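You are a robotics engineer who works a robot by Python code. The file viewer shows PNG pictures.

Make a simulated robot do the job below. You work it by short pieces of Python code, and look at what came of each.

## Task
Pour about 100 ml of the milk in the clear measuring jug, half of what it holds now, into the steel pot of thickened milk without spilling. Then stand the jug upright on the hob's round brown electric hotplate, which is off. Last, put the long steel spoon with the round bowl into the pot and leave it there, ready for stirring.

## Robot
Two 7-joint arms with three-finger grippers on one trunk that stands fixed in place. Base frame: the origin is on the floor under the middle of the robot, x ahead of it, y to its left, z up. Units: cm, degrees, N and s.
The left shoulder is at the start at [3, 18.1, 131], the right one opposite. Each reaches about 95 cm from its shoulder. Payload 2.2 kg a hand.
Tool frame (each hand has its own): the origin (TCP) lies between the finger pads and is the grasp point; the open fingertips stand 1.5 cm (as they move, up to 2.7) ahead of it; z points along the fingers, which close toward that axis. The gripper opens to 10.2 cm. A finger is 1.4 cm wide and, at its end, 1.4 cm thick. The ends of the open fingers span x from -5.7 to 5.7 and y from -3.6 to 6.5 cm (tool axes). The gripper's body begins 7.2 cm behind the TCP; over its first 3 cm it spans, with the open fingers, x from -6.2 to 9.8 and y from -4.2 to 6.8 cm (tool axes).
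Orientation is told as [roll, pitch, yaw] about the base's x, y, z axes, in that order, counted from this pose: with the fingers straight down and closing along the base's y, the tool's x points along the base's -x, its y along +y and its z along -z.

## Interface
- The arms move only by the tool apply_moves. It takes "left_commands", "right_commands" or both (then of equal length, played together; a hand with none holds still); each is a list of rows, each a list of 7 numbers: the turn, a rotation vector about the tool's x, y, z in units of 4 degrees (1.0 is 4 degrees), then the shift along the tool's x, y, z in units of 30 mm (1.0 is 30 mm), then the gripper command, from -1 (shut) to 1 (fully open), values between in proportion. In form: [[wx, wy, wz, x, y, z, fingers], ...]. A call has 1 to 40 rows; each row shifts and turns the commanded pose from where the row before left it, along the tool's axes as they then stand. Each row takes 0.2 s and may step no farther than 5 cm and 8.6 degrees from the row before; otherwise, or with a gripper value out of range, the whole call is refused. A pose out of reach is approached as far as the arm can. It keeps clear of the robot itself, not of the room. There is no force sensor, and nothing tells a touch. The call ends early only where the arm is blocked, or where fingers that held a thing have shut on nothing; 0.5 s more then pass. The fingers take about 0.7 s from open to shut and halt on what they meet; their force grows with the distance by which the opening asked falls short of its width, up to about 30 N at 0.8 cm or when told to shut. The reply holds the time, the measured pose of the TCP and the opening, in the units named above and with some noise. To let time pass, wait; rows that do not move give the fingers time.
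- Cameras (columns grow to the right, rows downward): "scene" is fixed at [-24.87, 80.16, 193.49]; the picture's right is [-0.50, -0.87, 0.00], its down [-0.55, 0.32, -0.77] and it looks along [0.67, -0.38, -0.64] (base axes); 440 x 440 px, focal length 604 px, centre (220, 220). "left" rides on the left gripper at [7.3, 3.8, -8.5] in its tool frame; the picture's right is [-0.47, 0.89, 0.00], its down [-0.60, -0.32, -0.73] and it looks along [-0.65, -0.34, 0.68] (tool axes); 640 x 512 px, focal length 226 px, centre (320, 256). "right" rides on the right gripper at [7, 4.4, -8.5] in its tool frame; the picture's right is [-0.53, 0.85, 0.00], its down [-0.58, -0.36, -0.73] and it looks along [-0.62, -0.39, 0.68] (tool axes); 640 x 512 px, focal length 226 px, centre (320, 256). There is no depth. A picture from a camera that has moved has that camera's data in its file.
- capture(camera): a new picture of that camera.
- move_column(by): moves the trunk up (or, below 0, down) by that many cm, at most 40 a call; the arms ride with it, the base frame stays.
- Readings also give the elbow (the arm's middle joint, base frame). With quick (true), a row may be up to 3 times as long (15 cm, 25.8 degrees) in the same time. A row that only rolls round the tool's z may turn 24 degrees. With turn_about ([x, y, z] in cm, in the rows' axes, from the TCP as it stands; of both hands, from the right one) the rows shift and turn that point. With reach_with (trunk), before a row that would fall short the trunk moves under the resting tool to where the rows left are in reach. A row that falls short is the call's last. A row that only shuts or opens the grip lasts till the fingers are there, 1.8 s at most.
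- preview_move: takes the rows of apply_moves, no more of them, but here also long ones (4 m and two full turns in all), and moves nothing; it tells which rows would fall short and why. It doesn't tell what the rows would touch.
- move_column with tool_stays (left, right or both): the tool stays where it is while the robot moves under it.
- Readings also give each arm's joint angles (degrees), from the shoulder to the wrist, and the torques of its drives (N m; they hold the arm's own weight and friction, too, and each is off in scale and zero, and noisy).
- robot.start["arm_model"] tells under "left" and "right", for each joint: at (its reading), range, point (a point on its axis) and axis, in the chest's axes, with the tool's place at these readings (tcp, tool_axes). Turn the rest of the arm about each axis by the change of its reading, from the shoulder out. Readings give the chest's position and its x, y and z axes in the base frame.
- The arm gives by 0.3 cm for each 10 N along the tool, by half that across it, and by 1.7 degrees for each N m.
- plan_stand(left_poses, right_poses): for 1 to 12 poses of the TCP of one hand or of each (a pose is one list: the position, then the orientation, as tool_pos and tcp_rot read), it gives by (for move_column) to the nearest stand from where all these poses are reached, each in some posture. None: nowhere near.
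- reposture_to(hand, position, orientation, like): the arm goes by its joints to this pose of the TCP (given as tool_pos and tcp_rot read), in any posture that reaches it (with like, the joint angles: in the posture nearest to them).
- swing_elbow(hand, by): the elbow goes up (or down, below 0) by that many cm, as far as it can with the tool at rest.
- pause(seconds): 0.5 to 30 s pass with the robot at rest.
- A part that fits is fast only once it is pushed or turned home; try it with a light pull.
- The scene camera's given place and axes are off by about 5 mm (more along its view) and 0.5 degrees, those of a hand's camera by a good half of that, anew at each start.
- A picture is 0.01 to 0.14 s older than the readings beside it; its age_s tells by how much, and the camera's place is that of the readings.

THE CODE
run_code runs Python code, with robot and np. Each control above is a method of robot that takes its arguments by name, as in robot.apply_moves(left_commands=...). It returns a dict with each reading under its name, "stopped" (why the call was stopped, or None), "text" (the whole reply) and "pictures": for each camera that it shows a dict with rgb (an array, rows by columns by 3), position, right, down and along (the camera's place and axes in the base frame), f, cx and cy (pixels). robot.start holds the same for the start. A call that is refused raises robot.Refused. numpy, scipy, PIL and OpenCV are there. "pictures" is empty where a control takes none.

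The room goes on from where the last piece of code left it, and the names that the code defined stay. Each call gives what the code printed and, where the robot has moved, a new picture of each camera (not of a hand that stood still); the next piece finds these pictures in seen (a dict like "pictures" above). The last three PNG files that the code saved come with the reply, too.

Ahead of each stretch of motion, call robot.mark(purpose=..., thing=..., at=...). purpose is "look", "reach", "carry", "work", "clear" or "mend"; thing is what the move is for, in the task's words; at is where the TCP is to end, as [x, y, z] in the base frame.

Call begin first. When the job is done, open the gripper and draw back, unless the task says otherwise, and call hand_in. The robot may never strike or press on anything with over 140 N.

Request:
begin()

```text
The code runs in /workdir/runs/start0.
time_s: 0.0
left_tool_pos: [39.25, 58.28, 132.79]
left_tcp_rot: [0.0, 0.0, 0.1]
left_width: 9.97
left_joint angles: [38.9, 11.5, 0.3, 82.4, -16.1, 73.4, -36.0]
left_joint torques: [-3.71, -18.26, -12.13, -8.67, -0.14, 0.06, 0.08]
left_elbow: [11.73, 37.03, 162.53]
right_tool_pos: [49.06, 6.33, 135.09]
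right_tcp_rot: [0.1, 0.2, 0.1]
right_width: 9.97
right_joint angles: [-35.0, 26.6, 12.2, 77.0, -16.8, 76.5, 40.7]
right_joint torques: [-5.97, -18.79, -13.89, -9.28, -0.19, -0.21, -0.06]
right_elbow: [22.08, -15.75, 162.86]
trunk travel left (down, up): [-39.4, 14.6]
chest position: [0.32, 0.3, 130.86]
chest axes: [[1.0, 0.0, -0.0026], [0.0, 1.0, -0.0019], [0.0026, 0.0019, 1.0]]
at 0 s; pictures: scene, right, left
```

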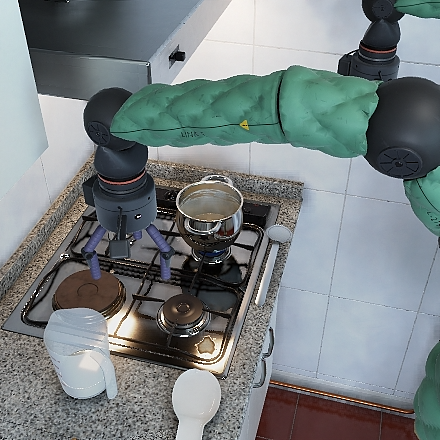

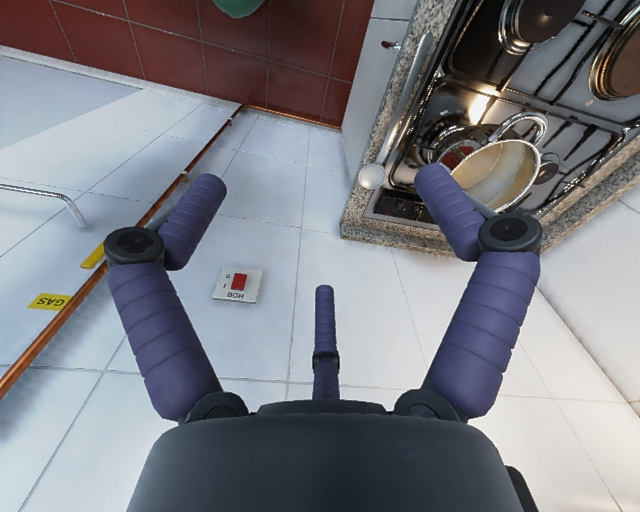

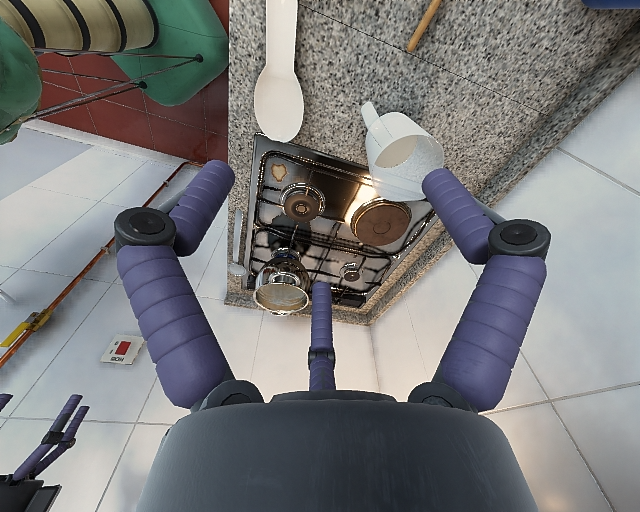

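```python
import numpy as np, cv2, os
from PIL import Image
s=robot.start
print(s.keys())
print(s['text'])
print(s['arm_model'])
for k,p in s['pictures'].items():
    print(k,{a:(b if a!='rgb' else b.shape) for a,b in p.items()})
P0=s['pictures']
def up(p,box,sc,name):
    im=Image.fromarray(np.asarray(p['rgb']).astype(np.uint8)).crop(box)
    im=im.resize((int(im.width*sc),int(im.height*sc)),Image.LANCZOS); im.save(name)
up(P0['scene'],(0,140,320,440),3.5,'a.png')
up(P0['left'],(210,0,470,340),3.5,'b.png')
up(P0['right'],(330,0,640,260),3.5,'c.png')
print([m for m in dir(robot) if not m.startswith('_')])
```

```text
dict_keys(['stopped', 'text', 'time_s', 'left_tool_pos', 'left_tcp_rot', 'left_width', 'left_joint angles', 'left_joint torques', 'left_elbow', 'right_tool_pos', 'right_tcp_rot', 'right_width', 'right_joint angles', 'right_joint torques', 'right_elbow', 'trunk travel left (down, up)', 'chest position', 'chest axes', 'pictures', 'arm_model'])
time_s: 0.0
left_tool_pos: [39.25, 58.28, 132.79]
left_tcp_rot: [0.0, 0.0, 0.1]
left_width: 9.97
left_joint angles: [38.9, 11.5, 0.3, 82.4, -16.1, 73.4, -36.0]
left_joint torques: [-3.71, -18.26, -12.13, -8.67, -0.14, 0.06, 0.08]
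left_elbow: [11.73, 37.03, 162.53]
right_tool_pos: [49.06, 6.33, 135.09]
right_tcp_rot: [0.1, 0.2, 0.1]
right_width: 9.97
right_joint angles: [-35.0, 26.6, 12.2, 77.0, -16.8, 76.5, 40.7]
right_joint torques: [-5.97, -18.79, -13.89, -9.28, -0.19, -0.21, -0.06]
right_elbow: [22.08, -15.75, 162.86]
trunk travel left (down, up): [-39.4, 14.6]
chest position: [0.32, 0.3, 130.86]
chest axes: [[1.0, 0.0, -0.0026], [0.0, 1.0, -0.0019], [0.0026, 0.0019, 1.0]]
{'left': {'at': [38.88, 11.55, 0.26, 82.41, -16.13, 73.4, -35.95], 'range': [[-129.0, 129.0], [-84.0, 118.0], [-26.0, 95.0], [2.0, 147.0], [-164.0, 164.0], [-115.0, 115.0], [-172.0, 172.0]], 'point': [[2.7, 12.16, -15.57], [2.66, 17.87, 0.18], [5.53, 26.34, 16.62], [11.37, 36.78, 31.52], [20.17, 44.47, 31.92], [38.44, 57.71, 25.32], [38.47, 57.72, 18.32]], 'axis': [[-0.0025, 0.3411, 0.94], [-0.6269, 0.7318, -0.2672], [-0.6269, 0.7318, -0.2672], [-0.6269, 0.7318, -0.2672], [-0.7772, -0.5633, 0.2806], [-0.587, 0.8096, -0.0005], [-0.0047, -0.0027, 1.0]], 'slides': [False, False, False, False, False, False, False], 'tcp': [38.54, 57.77, 2.47], 'tool_axes': [[-1.0, 0.0001, -0.0047], [0.0001, 1.0, 0.0027], [0.0047, 0.0027, -1.0]]}, 'right': {'at': [-35.01, 26.59, 12.18, 77.01, -16.78, 76.53, 40.71], 'range': [[-129.0, 129.0], [-84.0, 118.0], [-26.0, 95.0], [2.0, 147.0], [-164.0, 164.0], [-115.0, 115.0], [-172.0, 172.0]], 'point': [[2.7, -12.6, -15.62], [2.66, -18.38, 0.11], [9.47, -19.64, 17.5], [21.46, -15.94, 31.9], [30.97, -9.2, 32.92], [48.32, 5.72, 27.56], [48.35, 5.74, 20.56]], 'axis': [[0.0025, 0.3447, -0.9387], [-0.5745, 0.7688, 0.2808], [-0.5745, 0.7688, 0.2808], [-0.5745, 0.7688, 0.2808], [0.7381, 0.6349, -0.2282], [-0.6522, 0.7581, -0.0003], [0.004, 0.003, -1.0]], 'slides': [False, False, False, False, False, False, False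], 'tcp': [48.41, 5.79, 4.71], 'tool_axes': [[-1.0, 0.0001, -0.004], [0.0001, 1.0, 0.003], [0.004, 0.003, -1.0]]}}
scene {'position': array([-24.87,  80.16, 193.49]), 'right': array([-0.4978, -0.8673,  0.    ]), 'down': array([-0.5534,  0.3177, -0.7699]), 'along': array([ 0.6677, -0.3833, -0.6381]), 'f': 604.4, 'cx': 220.0, 'cy': 220.0, 'age_s': 0.04, 'rgb': (440, 440, 3)}
right {'position': array([ 42.23,  10.72, 143.6 ]), 'right': array([ 0.5337,  0.8458, -0.0019]), 'down': array([ 0.5786, -0.3635,  0.7302]), 'along': array([ 0.6169, -0.3907, -0.6833]), 'f': 225.9, 'cx': 320.0, 'cy': 256.0, 'age_s': 0.028, 'rgb': (512, 640, 3)}
left {'position': array([ 32.04,  62.17, 141.37]), 'right': array([ 0.466 ,  0.8848, -0.0014]), 'down': array([ 0.6038, -0.3168,  0.7315]), 'along': array([ 0.6468, -0.3418, -0.6818]), 'f': 225.9, 'cx': 320.0, 'cy': 256.0, 'age_s': 0.026, 'rgb': (512, 640, 3)}
['Refused', 'start']
at 0 s; pictures: a.png, b.png, c.png
```

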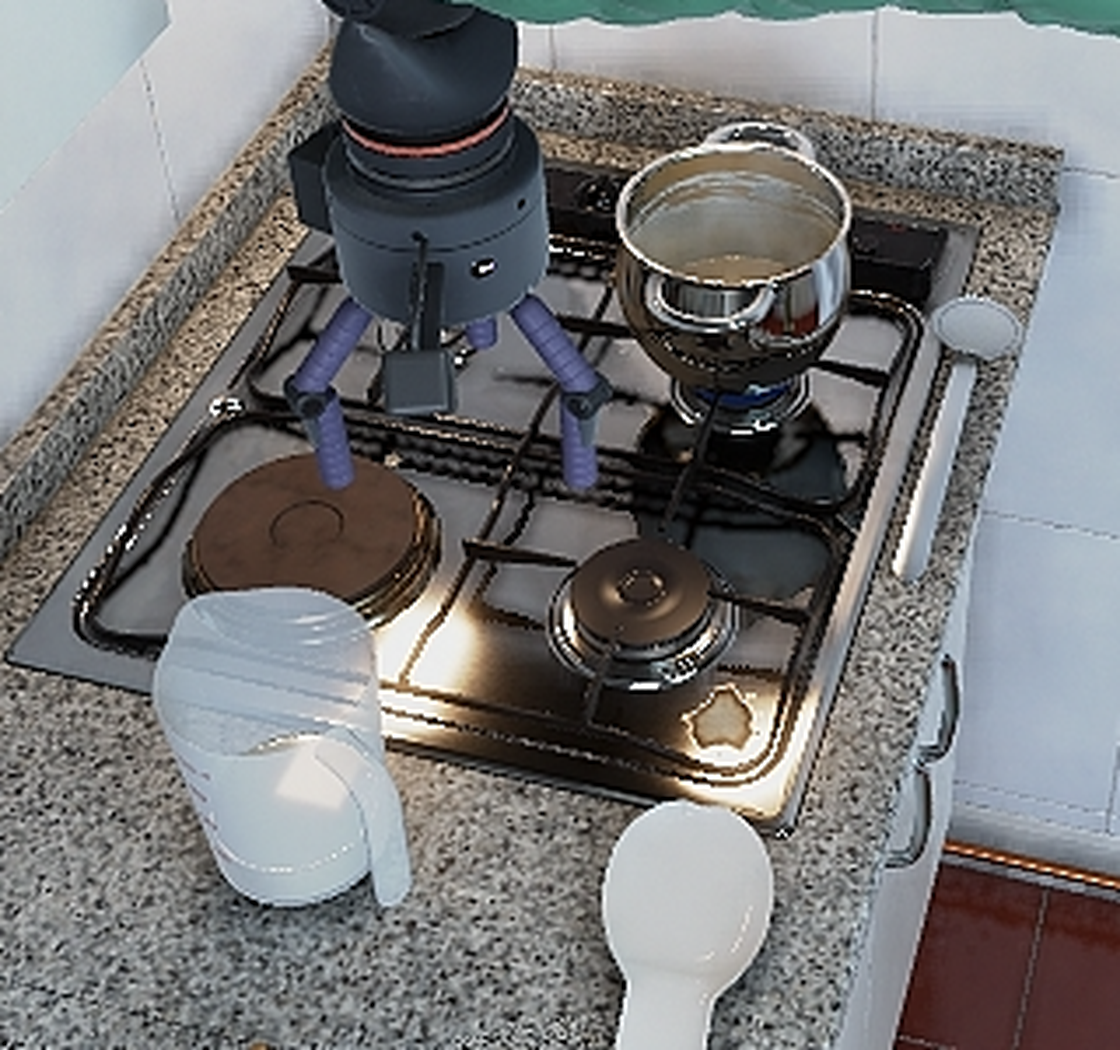

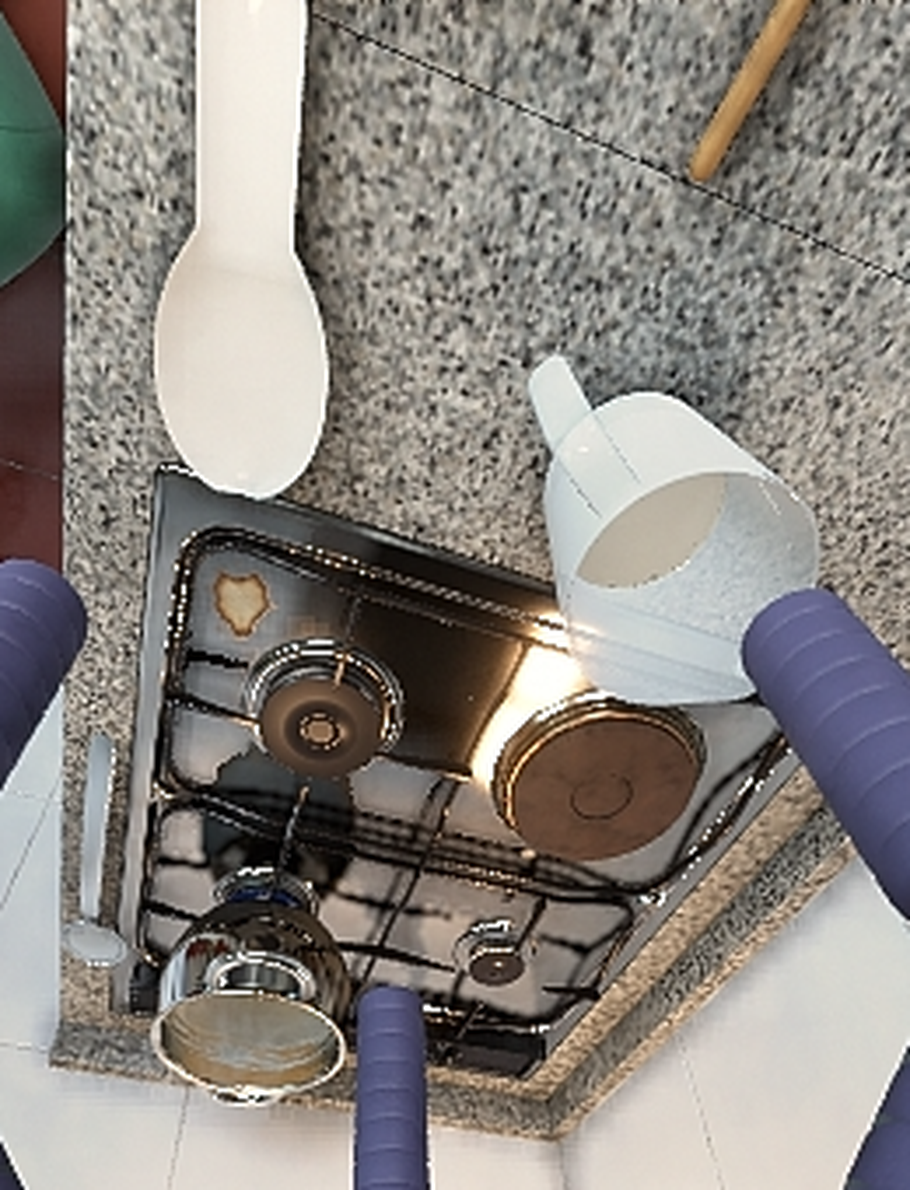

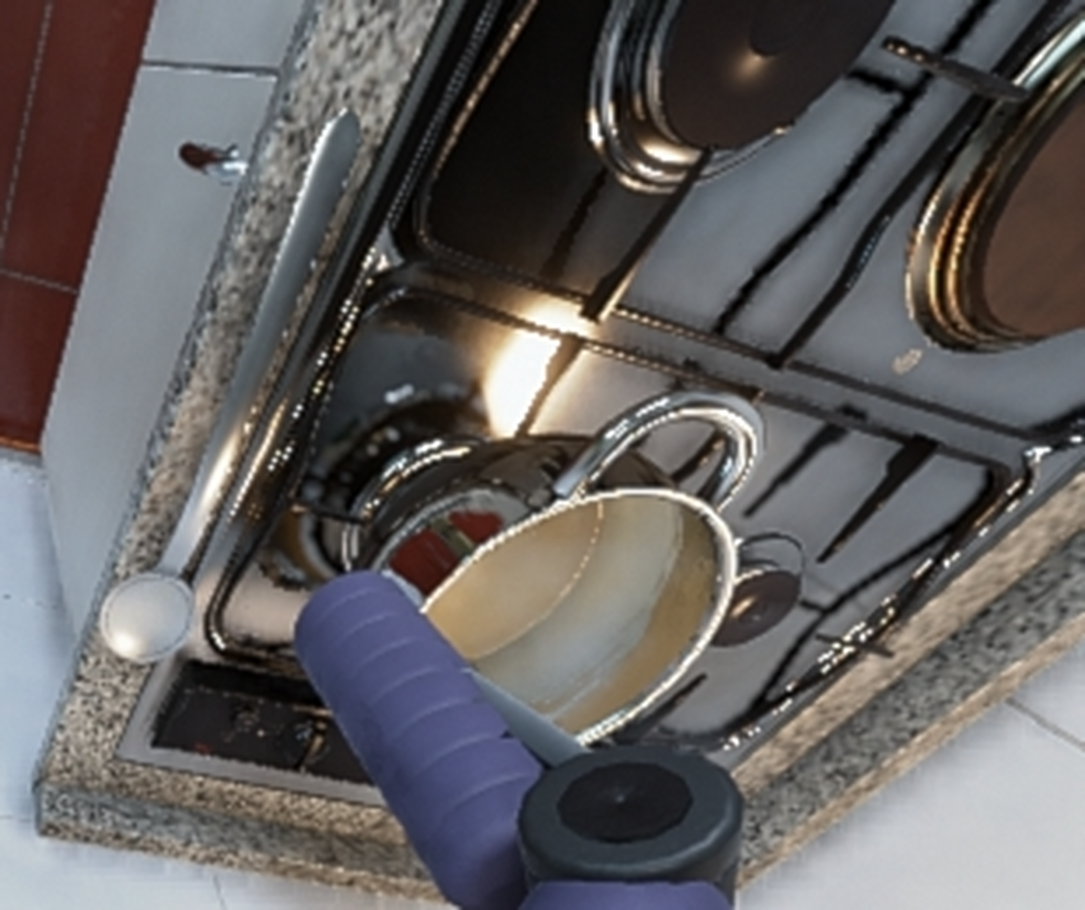

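```python
from scipy.spatial.transform import Rotation as Rot
from scipy.optimize import least_squares
def cap(cam,n=1):
    ps=[robot.capture(camera=cam)['pictures'][cam] for _ in range(n)]
    p=dict(ps[-1]); p['rgb']=np.mean([np.asarray(q['rgb'],float) for q in ps],0).round().astype(np.uint8)
    for k in ('position','right','down','along'): p[k]=np.mean([q[k] for q in ps],0)
    return p
def ray(p,u,v):
    d=p['along']+p['right']*(u-p['cx'])/p['f']+p['down']*(v-p['cy'])/p['f']
    return np.array(p['position'],float),d/np.linalg.norm(d)
def proj(p,X):
    X=np.asarray(X,float)-p['position']; z=X@p['along']
    return np.stack([p['cx']+p['f']*(X@p['right'])/z,p['cy']+p['f']*(X@p['down'])/z],-1)
def onz(p,u,v,z):
    o,d=ray(p,u,v); return o+d*(z-o[2])/d[2]
def tri(obs):
    A=np.zeros((3,3));b=np.zeros(3)
    for p,u,v in obs:
        o,d=ray(p,u,v);M=np.eye(3)-np.outer(d,d);A+=M;b+=M@o
    X=np.linalg.solve(A,b)
    return X.round(2),[ (proj(p,X)-[u,v]).round(1).tolist() for p,u,v in obs]
from PIL import ImageDraw
def show(p,box,sc,name,curves=(),grid=10,gam=1.0):
    a=np.asarray(p['rgb']).astype(float)
    a=(255*(a/255)**gam).astype(np.uint8)
    im=Image.fromarray(a).crop(box); im=im.resize((int(im.width*sc),int(im.height*sc)),Image.BICUBIC)
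    d=ImageDraw.Draw(im)
    if grid:
        for u in range((box[0]//grid+1)*grid,box[2],grid):
            x=(u-box[0])*sc; d.line([x,0,x,6],fill=(255,0,0)); d.text((x-8,7),str(u),fill=(255,0,0))
        for v in range((box[1]//grid+1)*grid,box[3],grid):
            y=(v-box[1])*sc; d.line([0,y,6,y],fill=(255,0,0)); d.text((8,y-5),str(v),fill=(255,0,0))
    cols=[(255,0,0),(0,200,0),(0,80,255),(255,0,255),(255,160,0),(0,200,200)]
    for i,c in enumerate(curves):
        q=(proj(p,np.atleast_2d(c))-box[:2])*sc
        for x,y in q: d.ellipse([x-1.2,y-1.2,x+1.2,y+1.2],fill=cols[i%6])
    im.save(name)
S0=cap('scene',8);L0=cap('left',8);R0=cap('right',8)
print(L0['position'],R0['position'])
show(S0,(30,290,140,410),9,'a.png')
show(L0,(345,90,455,210),9,'b.png')
show(S0,(165,165,305,315),7,'c.png')
```

```text
[ 32.04  62.17 141.37] [ 42.23  10.72 143.6 ]
at 0 s; pictures: a.png, b.png, c.png
```

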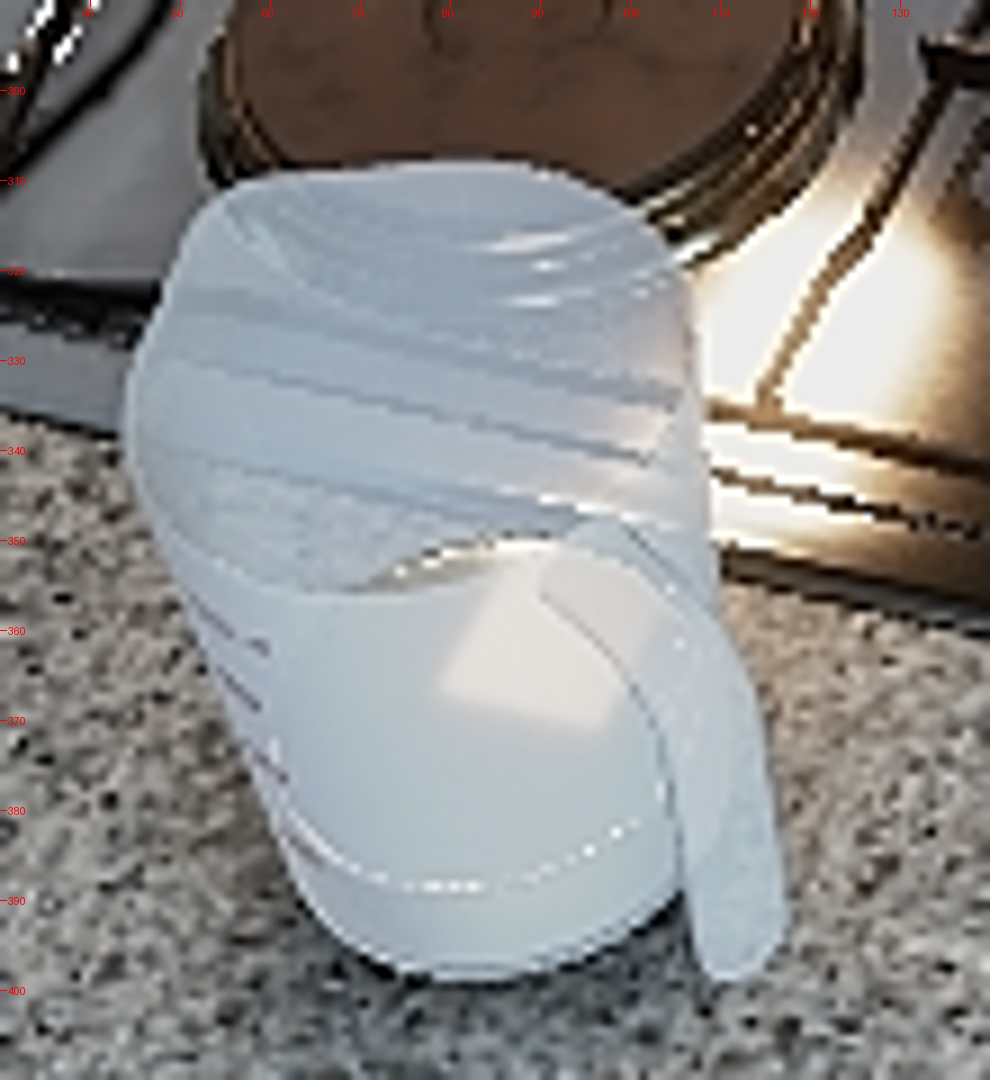

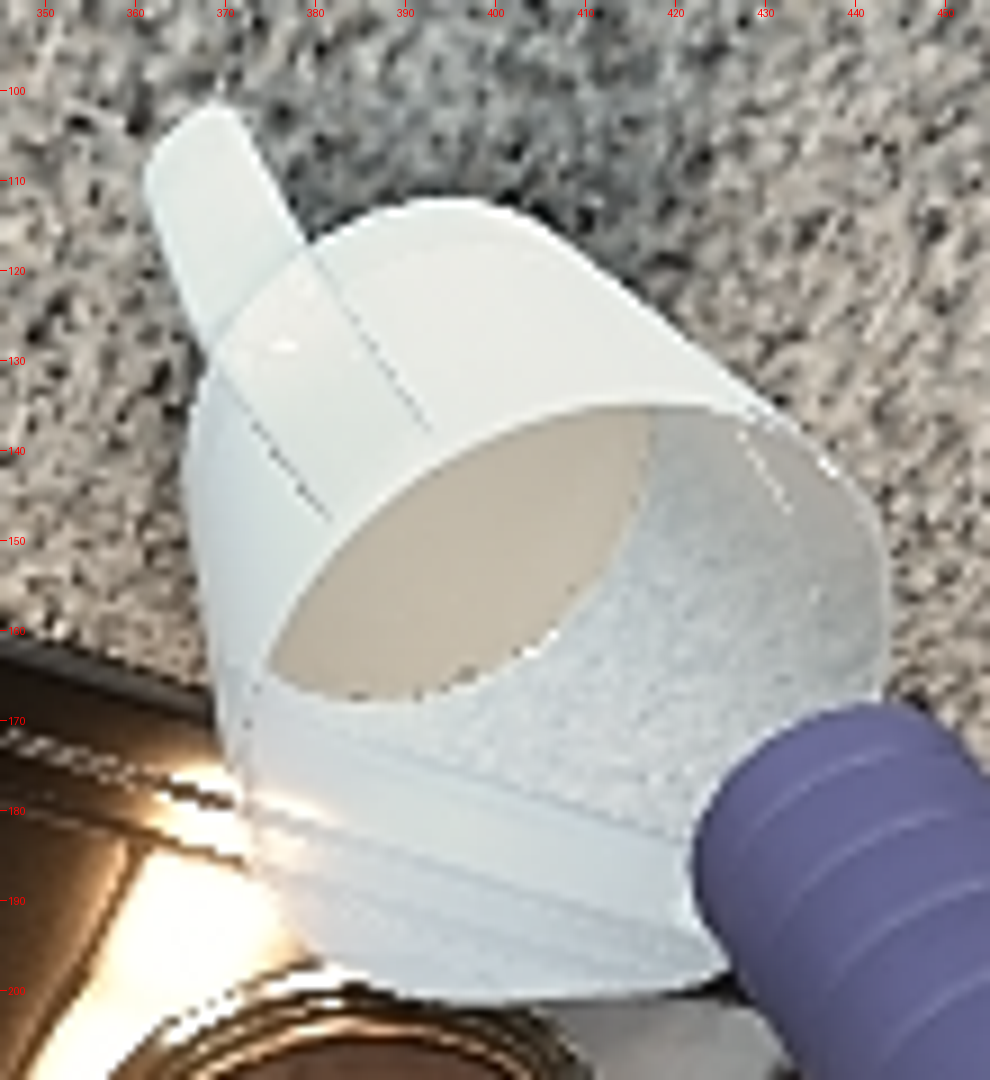

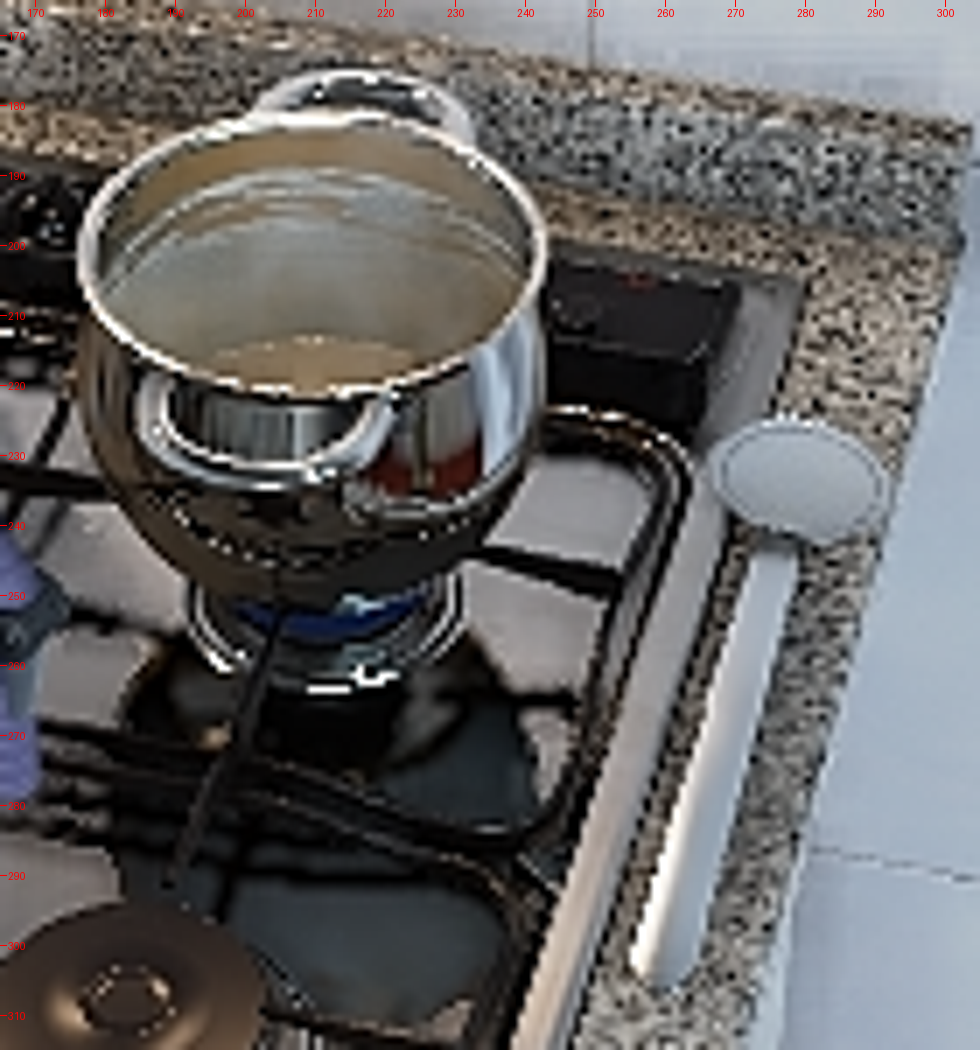

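```python
show(L0,(215,125,425,330),5.5,'a.png',gam=0.8)
show(S0,(0,160,310,400),4,'b.png',gam=0.8)
show(R0,(330,0,640,260),4,'c.png',gam=0.8)
```

```text
at 0 s; pictures: a.png, b.png, c.png
```

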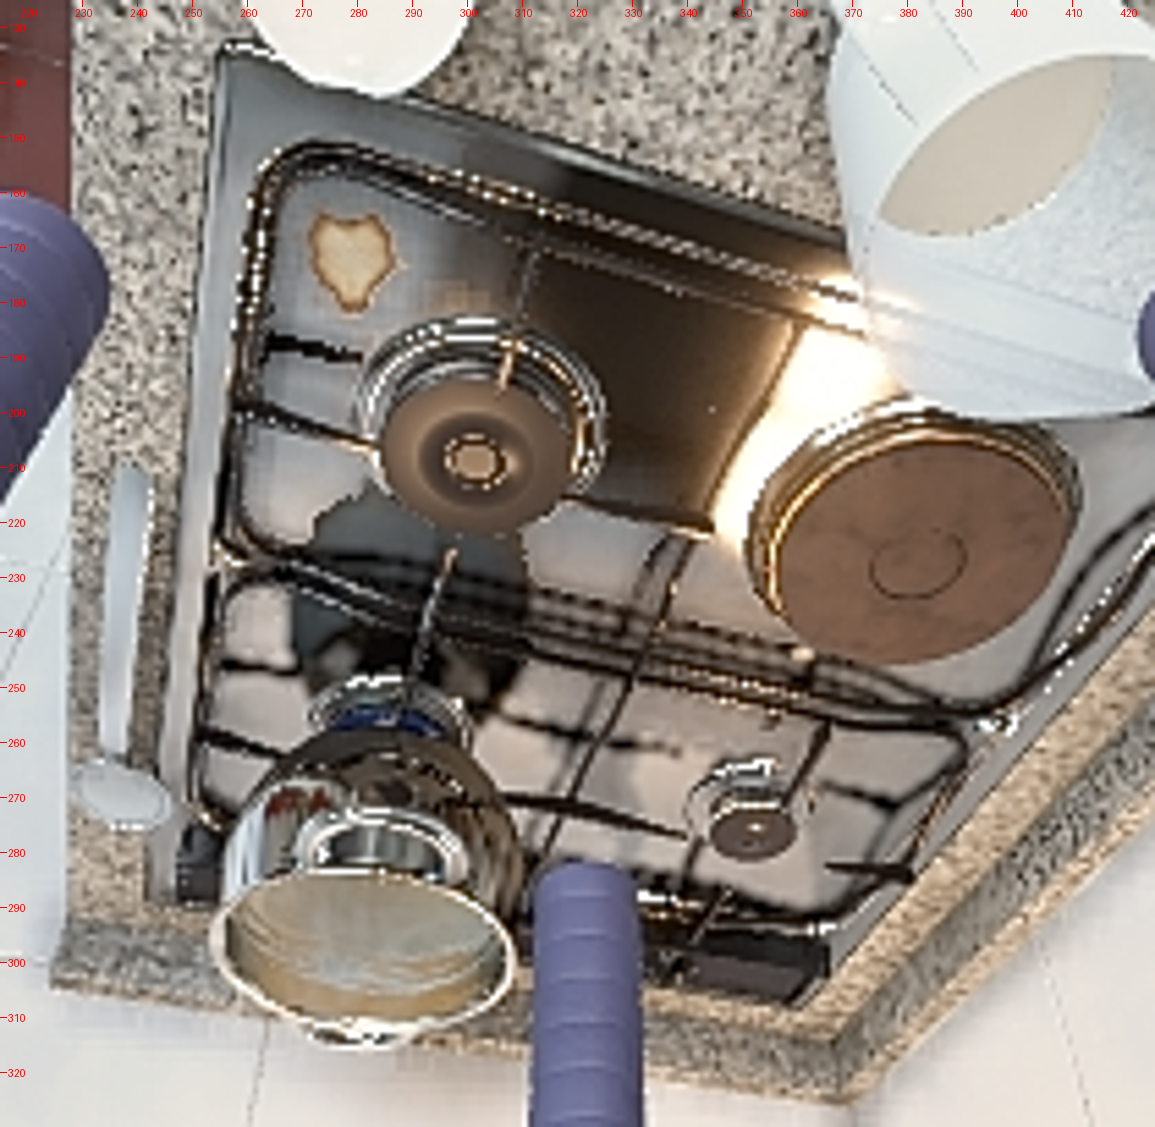

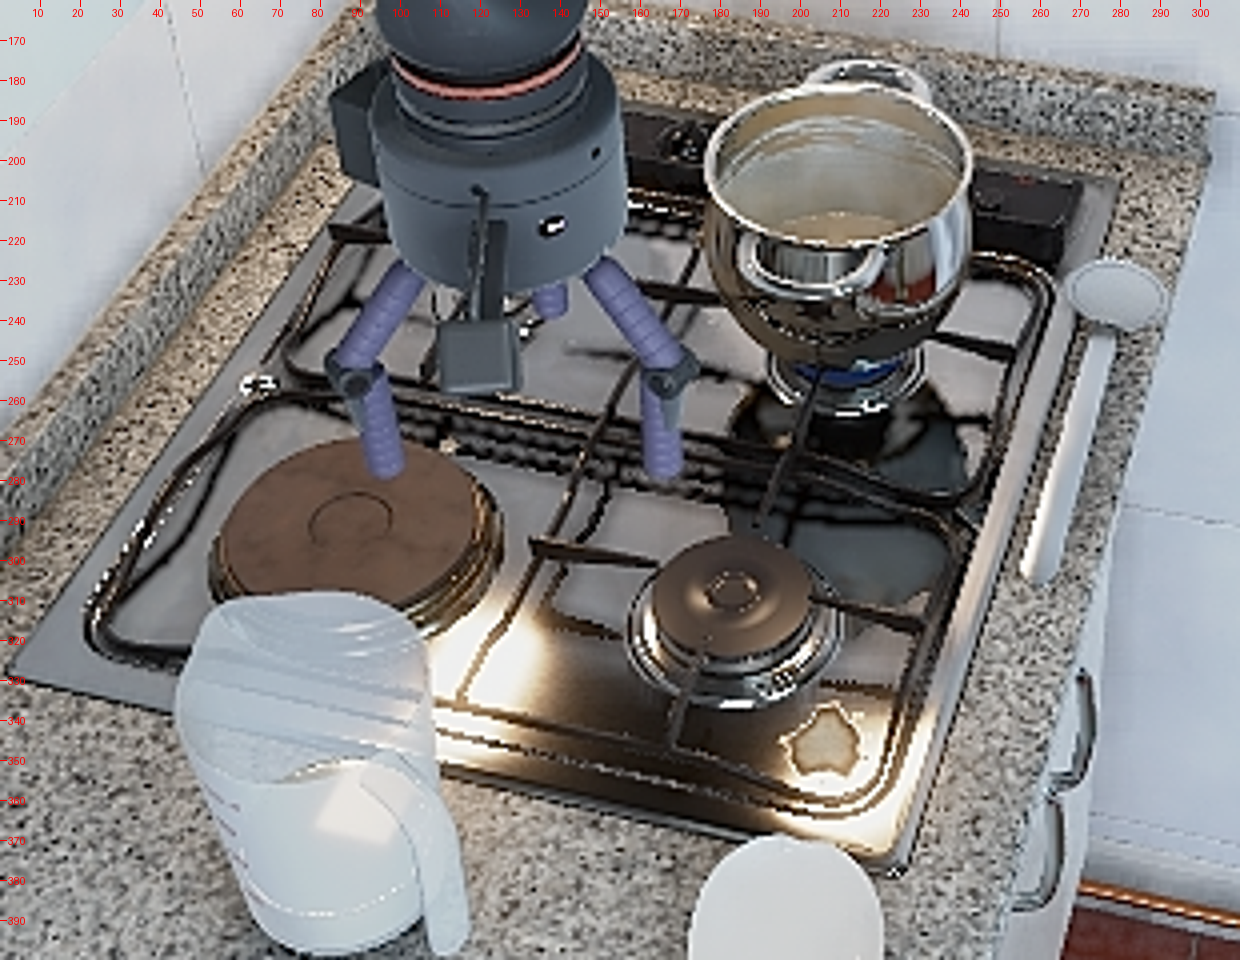

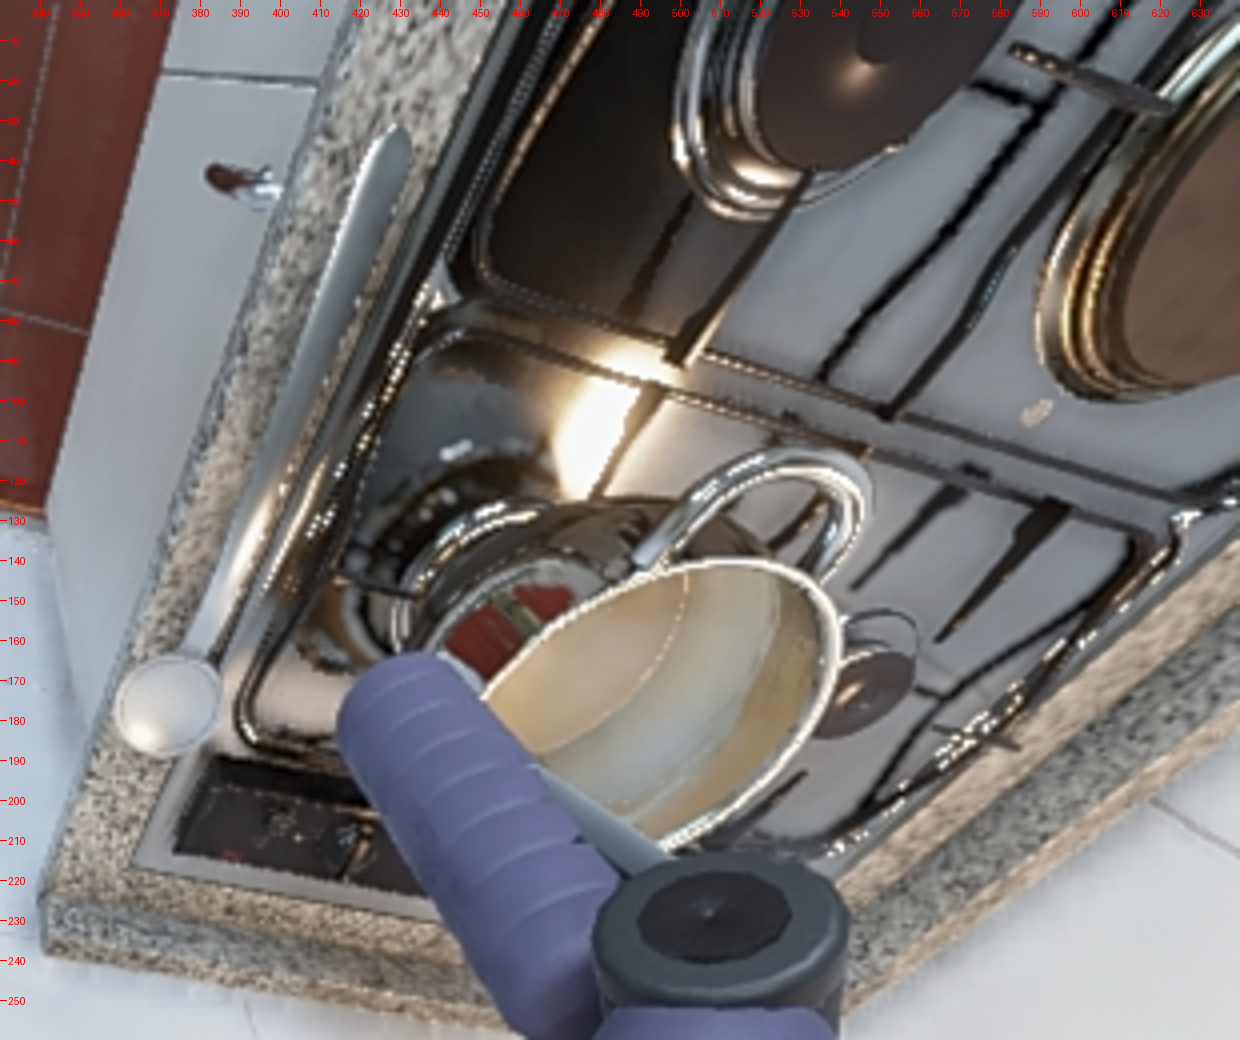

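```python
def l(x,y): return (L0,215+x/5.5,125+y/5.5)
def sc(x,y): return (S0,x/4,160+y/4)
def r(x,y): return (R0,330+x/4,y/4)
F={'crumb':[l(803,654),sc(449,446),r(1037,411)],
'plate':[l(917,564),sc(350,520)],
'burner':[l(474,461),sc(732,591)],
'stain':[l(351,258),sc(824,745)],
'hobcornerNear':[l(220,41),sc(903,882)],
'hobcornerFar':[l(146,903),sc(1121,177),r(131,865)],
'spoonEnd':[l(131,464),sc(1038,585),r(398,125)],
'spoonBowl':[l(122,794),sc(1117,295),r(169,706)],
'upstandTop':[l(50,986),sc(1216,92),r(45,952)],
'smallburner':[l(753,832),r(858,692)],
'red':[sc(1024,180),r(232,855)],
'handle end':[(L0,364.5,104),(S0,112,398.5)],
}
for k,o in F.items(): print(k,*tri(o))
```

```text
crumb [81.54 50.29 89.27] [[-1.2, -2.0], [-2.0, -3.4], [-0.8, -0.8]]
plate [78.5  57.86 88.91] [[-1.6, -1.6], [-2.0, -2.0]]
burner [64.21 39.02 85.51] [[0.5, -0.5], [0.7, -0.7]]
stain [52.08 39.45 84.53] [[0.6, -0.5], [0.7, -0.6]]
hobcornerNear [41.48 40.46 85.25] [[0.7, -0.6], [0.9, -0.7]]
hobcornerFar [83.18 -0.62 89.22] [[-0.9, -1.5], [-2.3, -2.7], [-1.0, -0.4]]
spoonEnd [53.66 25.12 89.13] [[-0.9, -2.1], [-2.2, -2.6], [-2.0, 0.3]]
spoonBowl [72.99  6.6  89.14] [[-0.8, -1.9], [-2.3, -3.1], [-1.3, -0.5]]
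upstandTop [83.39 -8.37 93.81] [[-0.8, -1.6], [-2.5, -3.2], [-1.3, -0.9]]
smallburner [93.25 42.51 91.88] [[-0.3, -0.6], [0.7, 0.8]]
red [84.96  6.11 90.13] [[-1.6, -2.0], [-1.6, -1.9]]
handle end [46.76 64.07 89.1 ] [[-0.8, 0.0], [-0.8, -0.0]]
at 0 s; pictures: none, as the robot has not moved
```

```python
show(S0,(0,0,440,440),2.6,'a.png',gam=0.7,grid=20)
show(L0,(0,0,640,512),2,'b.png',gam=0.8,grid=20)
show(R0,(0,0,640,512),2,'c.png',gam=0.8,grid=20)
```

```text
at 0 s; pictures: a.png, b.png, c.png
```

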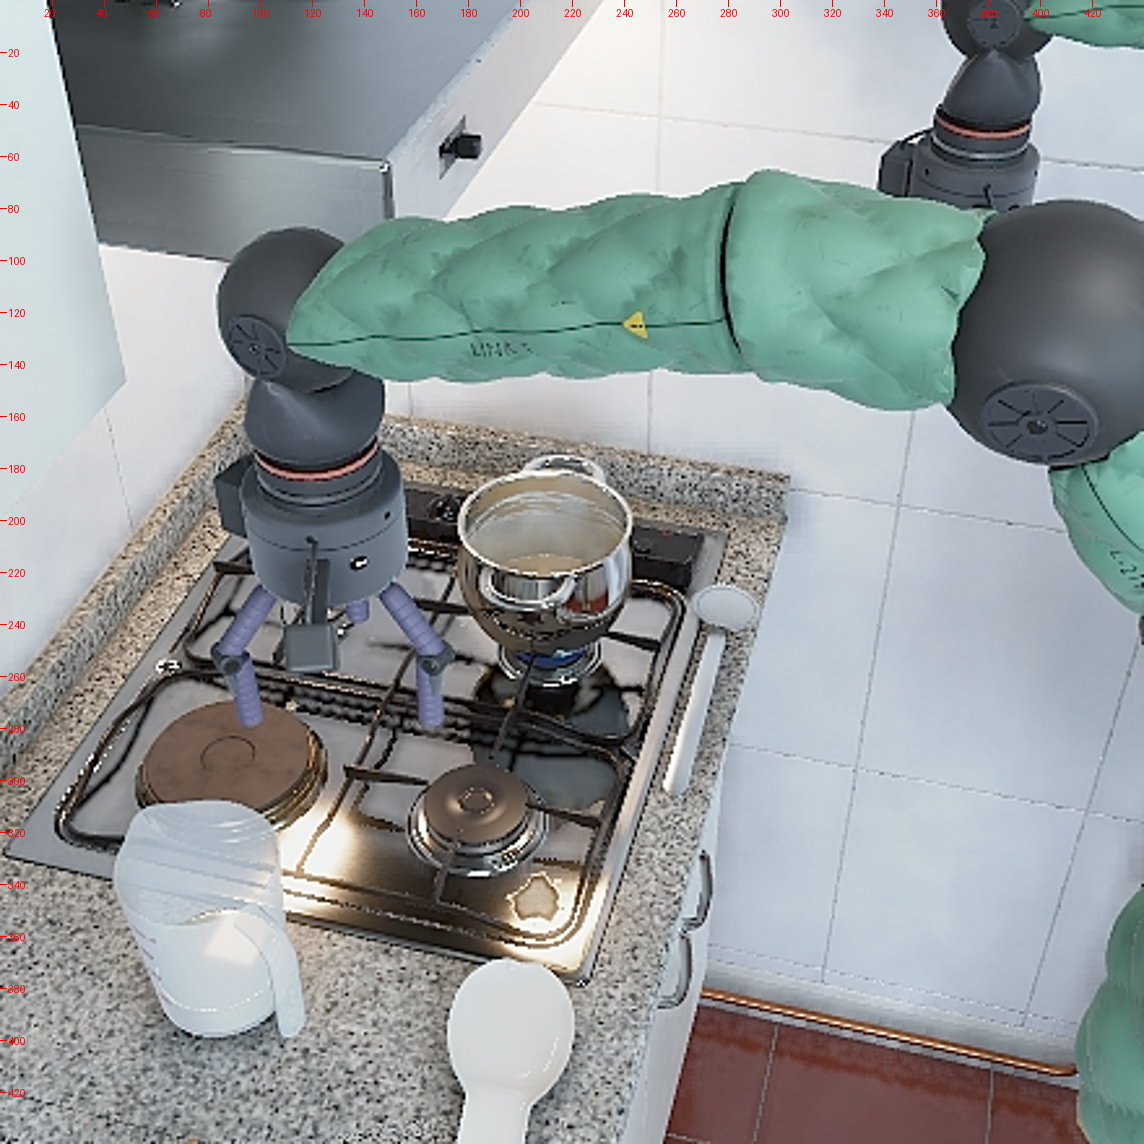

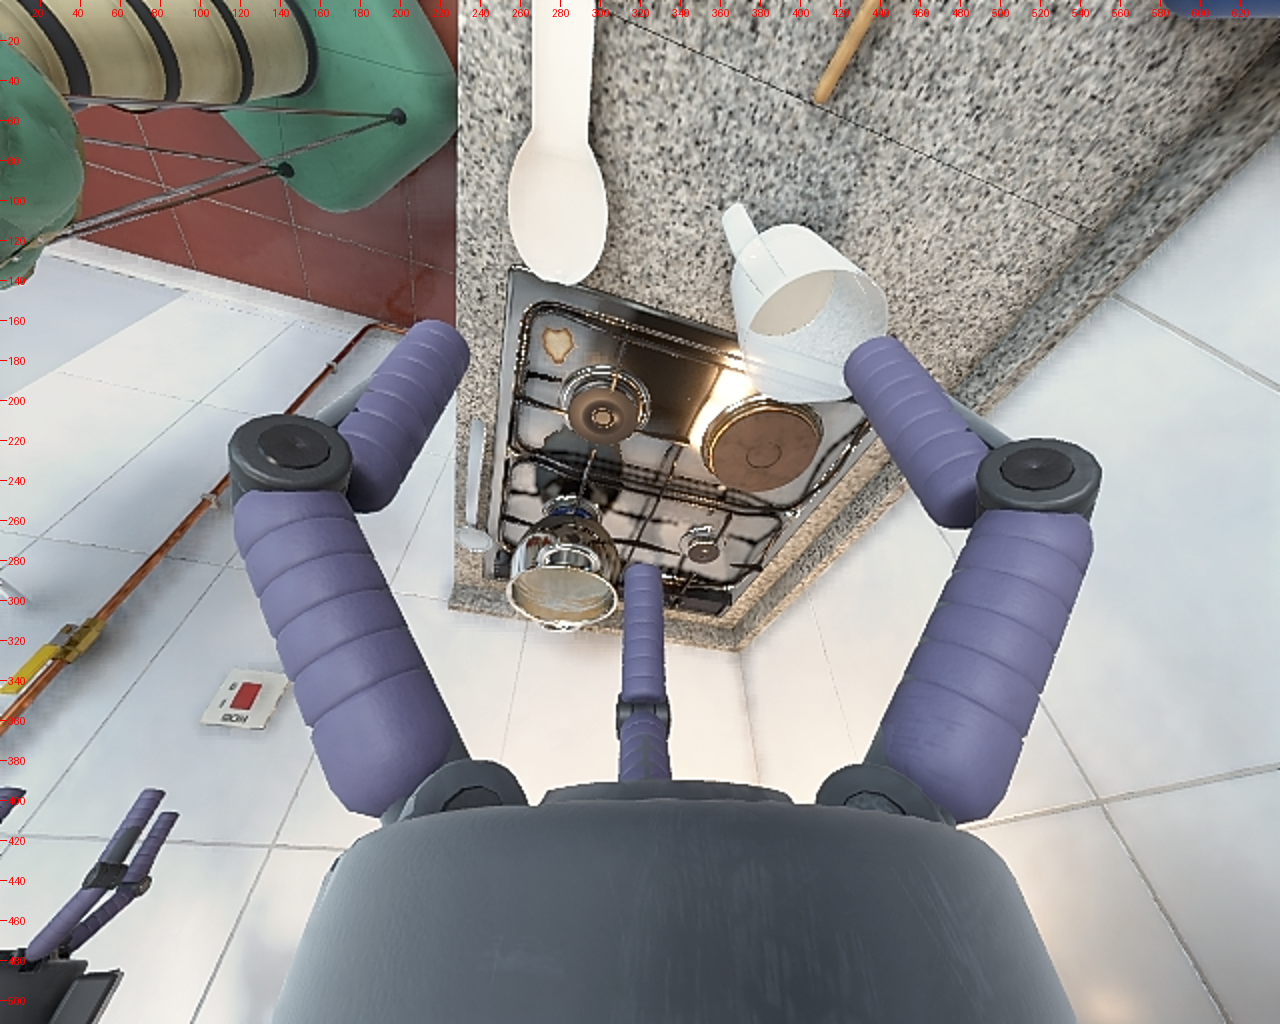

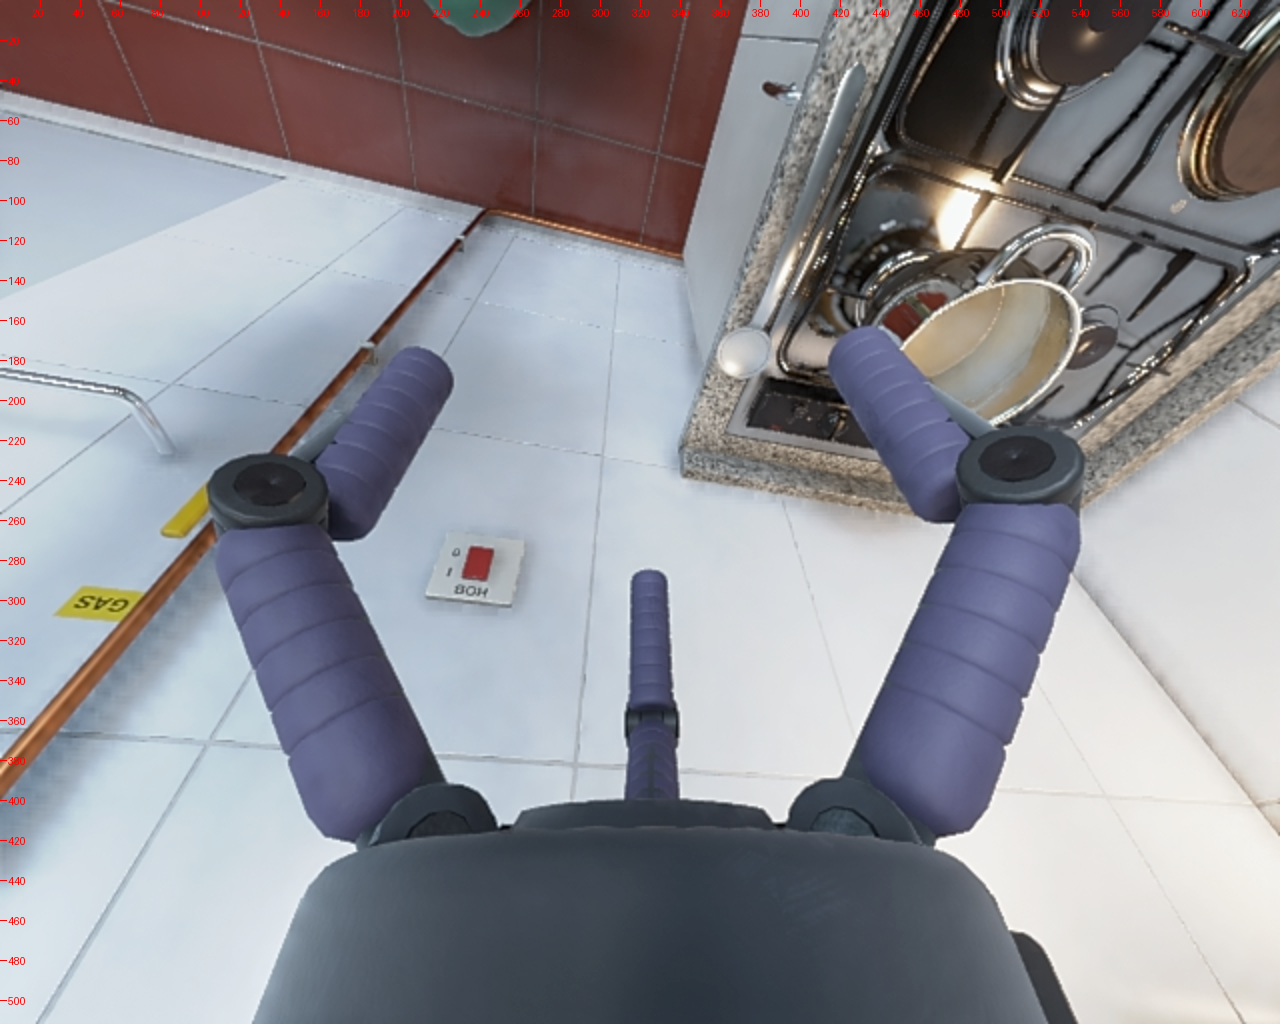

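```python
RB=np.diag([-1.,1,-1])
def R_of(rpy): return Rot.from_euler('xyz',rpy,degrees=True).as_matrix()@RB
def rpy_of(R): return Rot.from_matrix(R@RB.T).as_euler('xyz',degrees=True)
def corr(p,c):
    q=dict(p); M=np.stack([p['right'],p['down'],p['along']],1)
    u,_,vt=np.linalg.svd(M); M=u@vt
    q['position']=p['position']+M@c[:3]
    M2=M@Rot.from_rotvec(np.radians(c[3:6])).as_matrix()
    q['right'],q['down'],q['along']=M2.T
    return q
S0['n']='S';L0['n']='L';R0['n']='R'
def tips(pos,rpy,w=9.97,z=1.1):
    Rr=w/2+0.7
    return [np.array(pos)+R_of(rpy)@np.array([Rr*np.cos(a),Rr*np.sin(a),z]) for a in np.radians([90,-30,210])]
tl=tips(s['left_tool_pos'],s['left_tcp_rot']);tr_=tips(s['right_tool_pos'],s['right_tcp_rot'])
print(proj(S0,tl),proj(L0,tl),proj(L0,tr_),proj(R0,tr_))
def fing(pos,rpy,w=9.97):
    out=[]
    for z in (1.5,0,-2):
        for t in tips(pos,rpy,w,z):
            out+= [t+R_of(rpy)@np.array([.7*np.cos(a),.7*np.sin(a),0]) for a in np.linspace(0,6.28,24)]
    return np.array(out)
fl=fing(s['left_tool_pos'],s['left_tcp_rot']);fr=fing(s['right_tool_pos'],s['right_tcp_rot'])
show(S0,(70,200,190,300),9,'a.png',[fl])
show(L0,(0,120,560,460),2.3,'b.png',[fl,fr],grid=20)
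show(R0,(80,120,560,400),2.6,'c.png',[fr],grid=20)
```

```text
[[ 97.90106122 267.53387335]
 [165.18421911 267.56711212]
 [137.69735406 229.64943188]] [[425.21030789 185.9128164 ]
 [213.79256511 178.53328507]
 [316.23292563 288.07711135]] [[ 71.80534219 397.43522233]
 [  2.30607431 396.77738868]
 [ 80.40613833 407.90108309]] [[424.66987217 178.09767676]
 [211.22510984 186.00628678]
 [322.48596122 288.45706303]]
at 0 s; pictures: a.png, b.png, c.png
```

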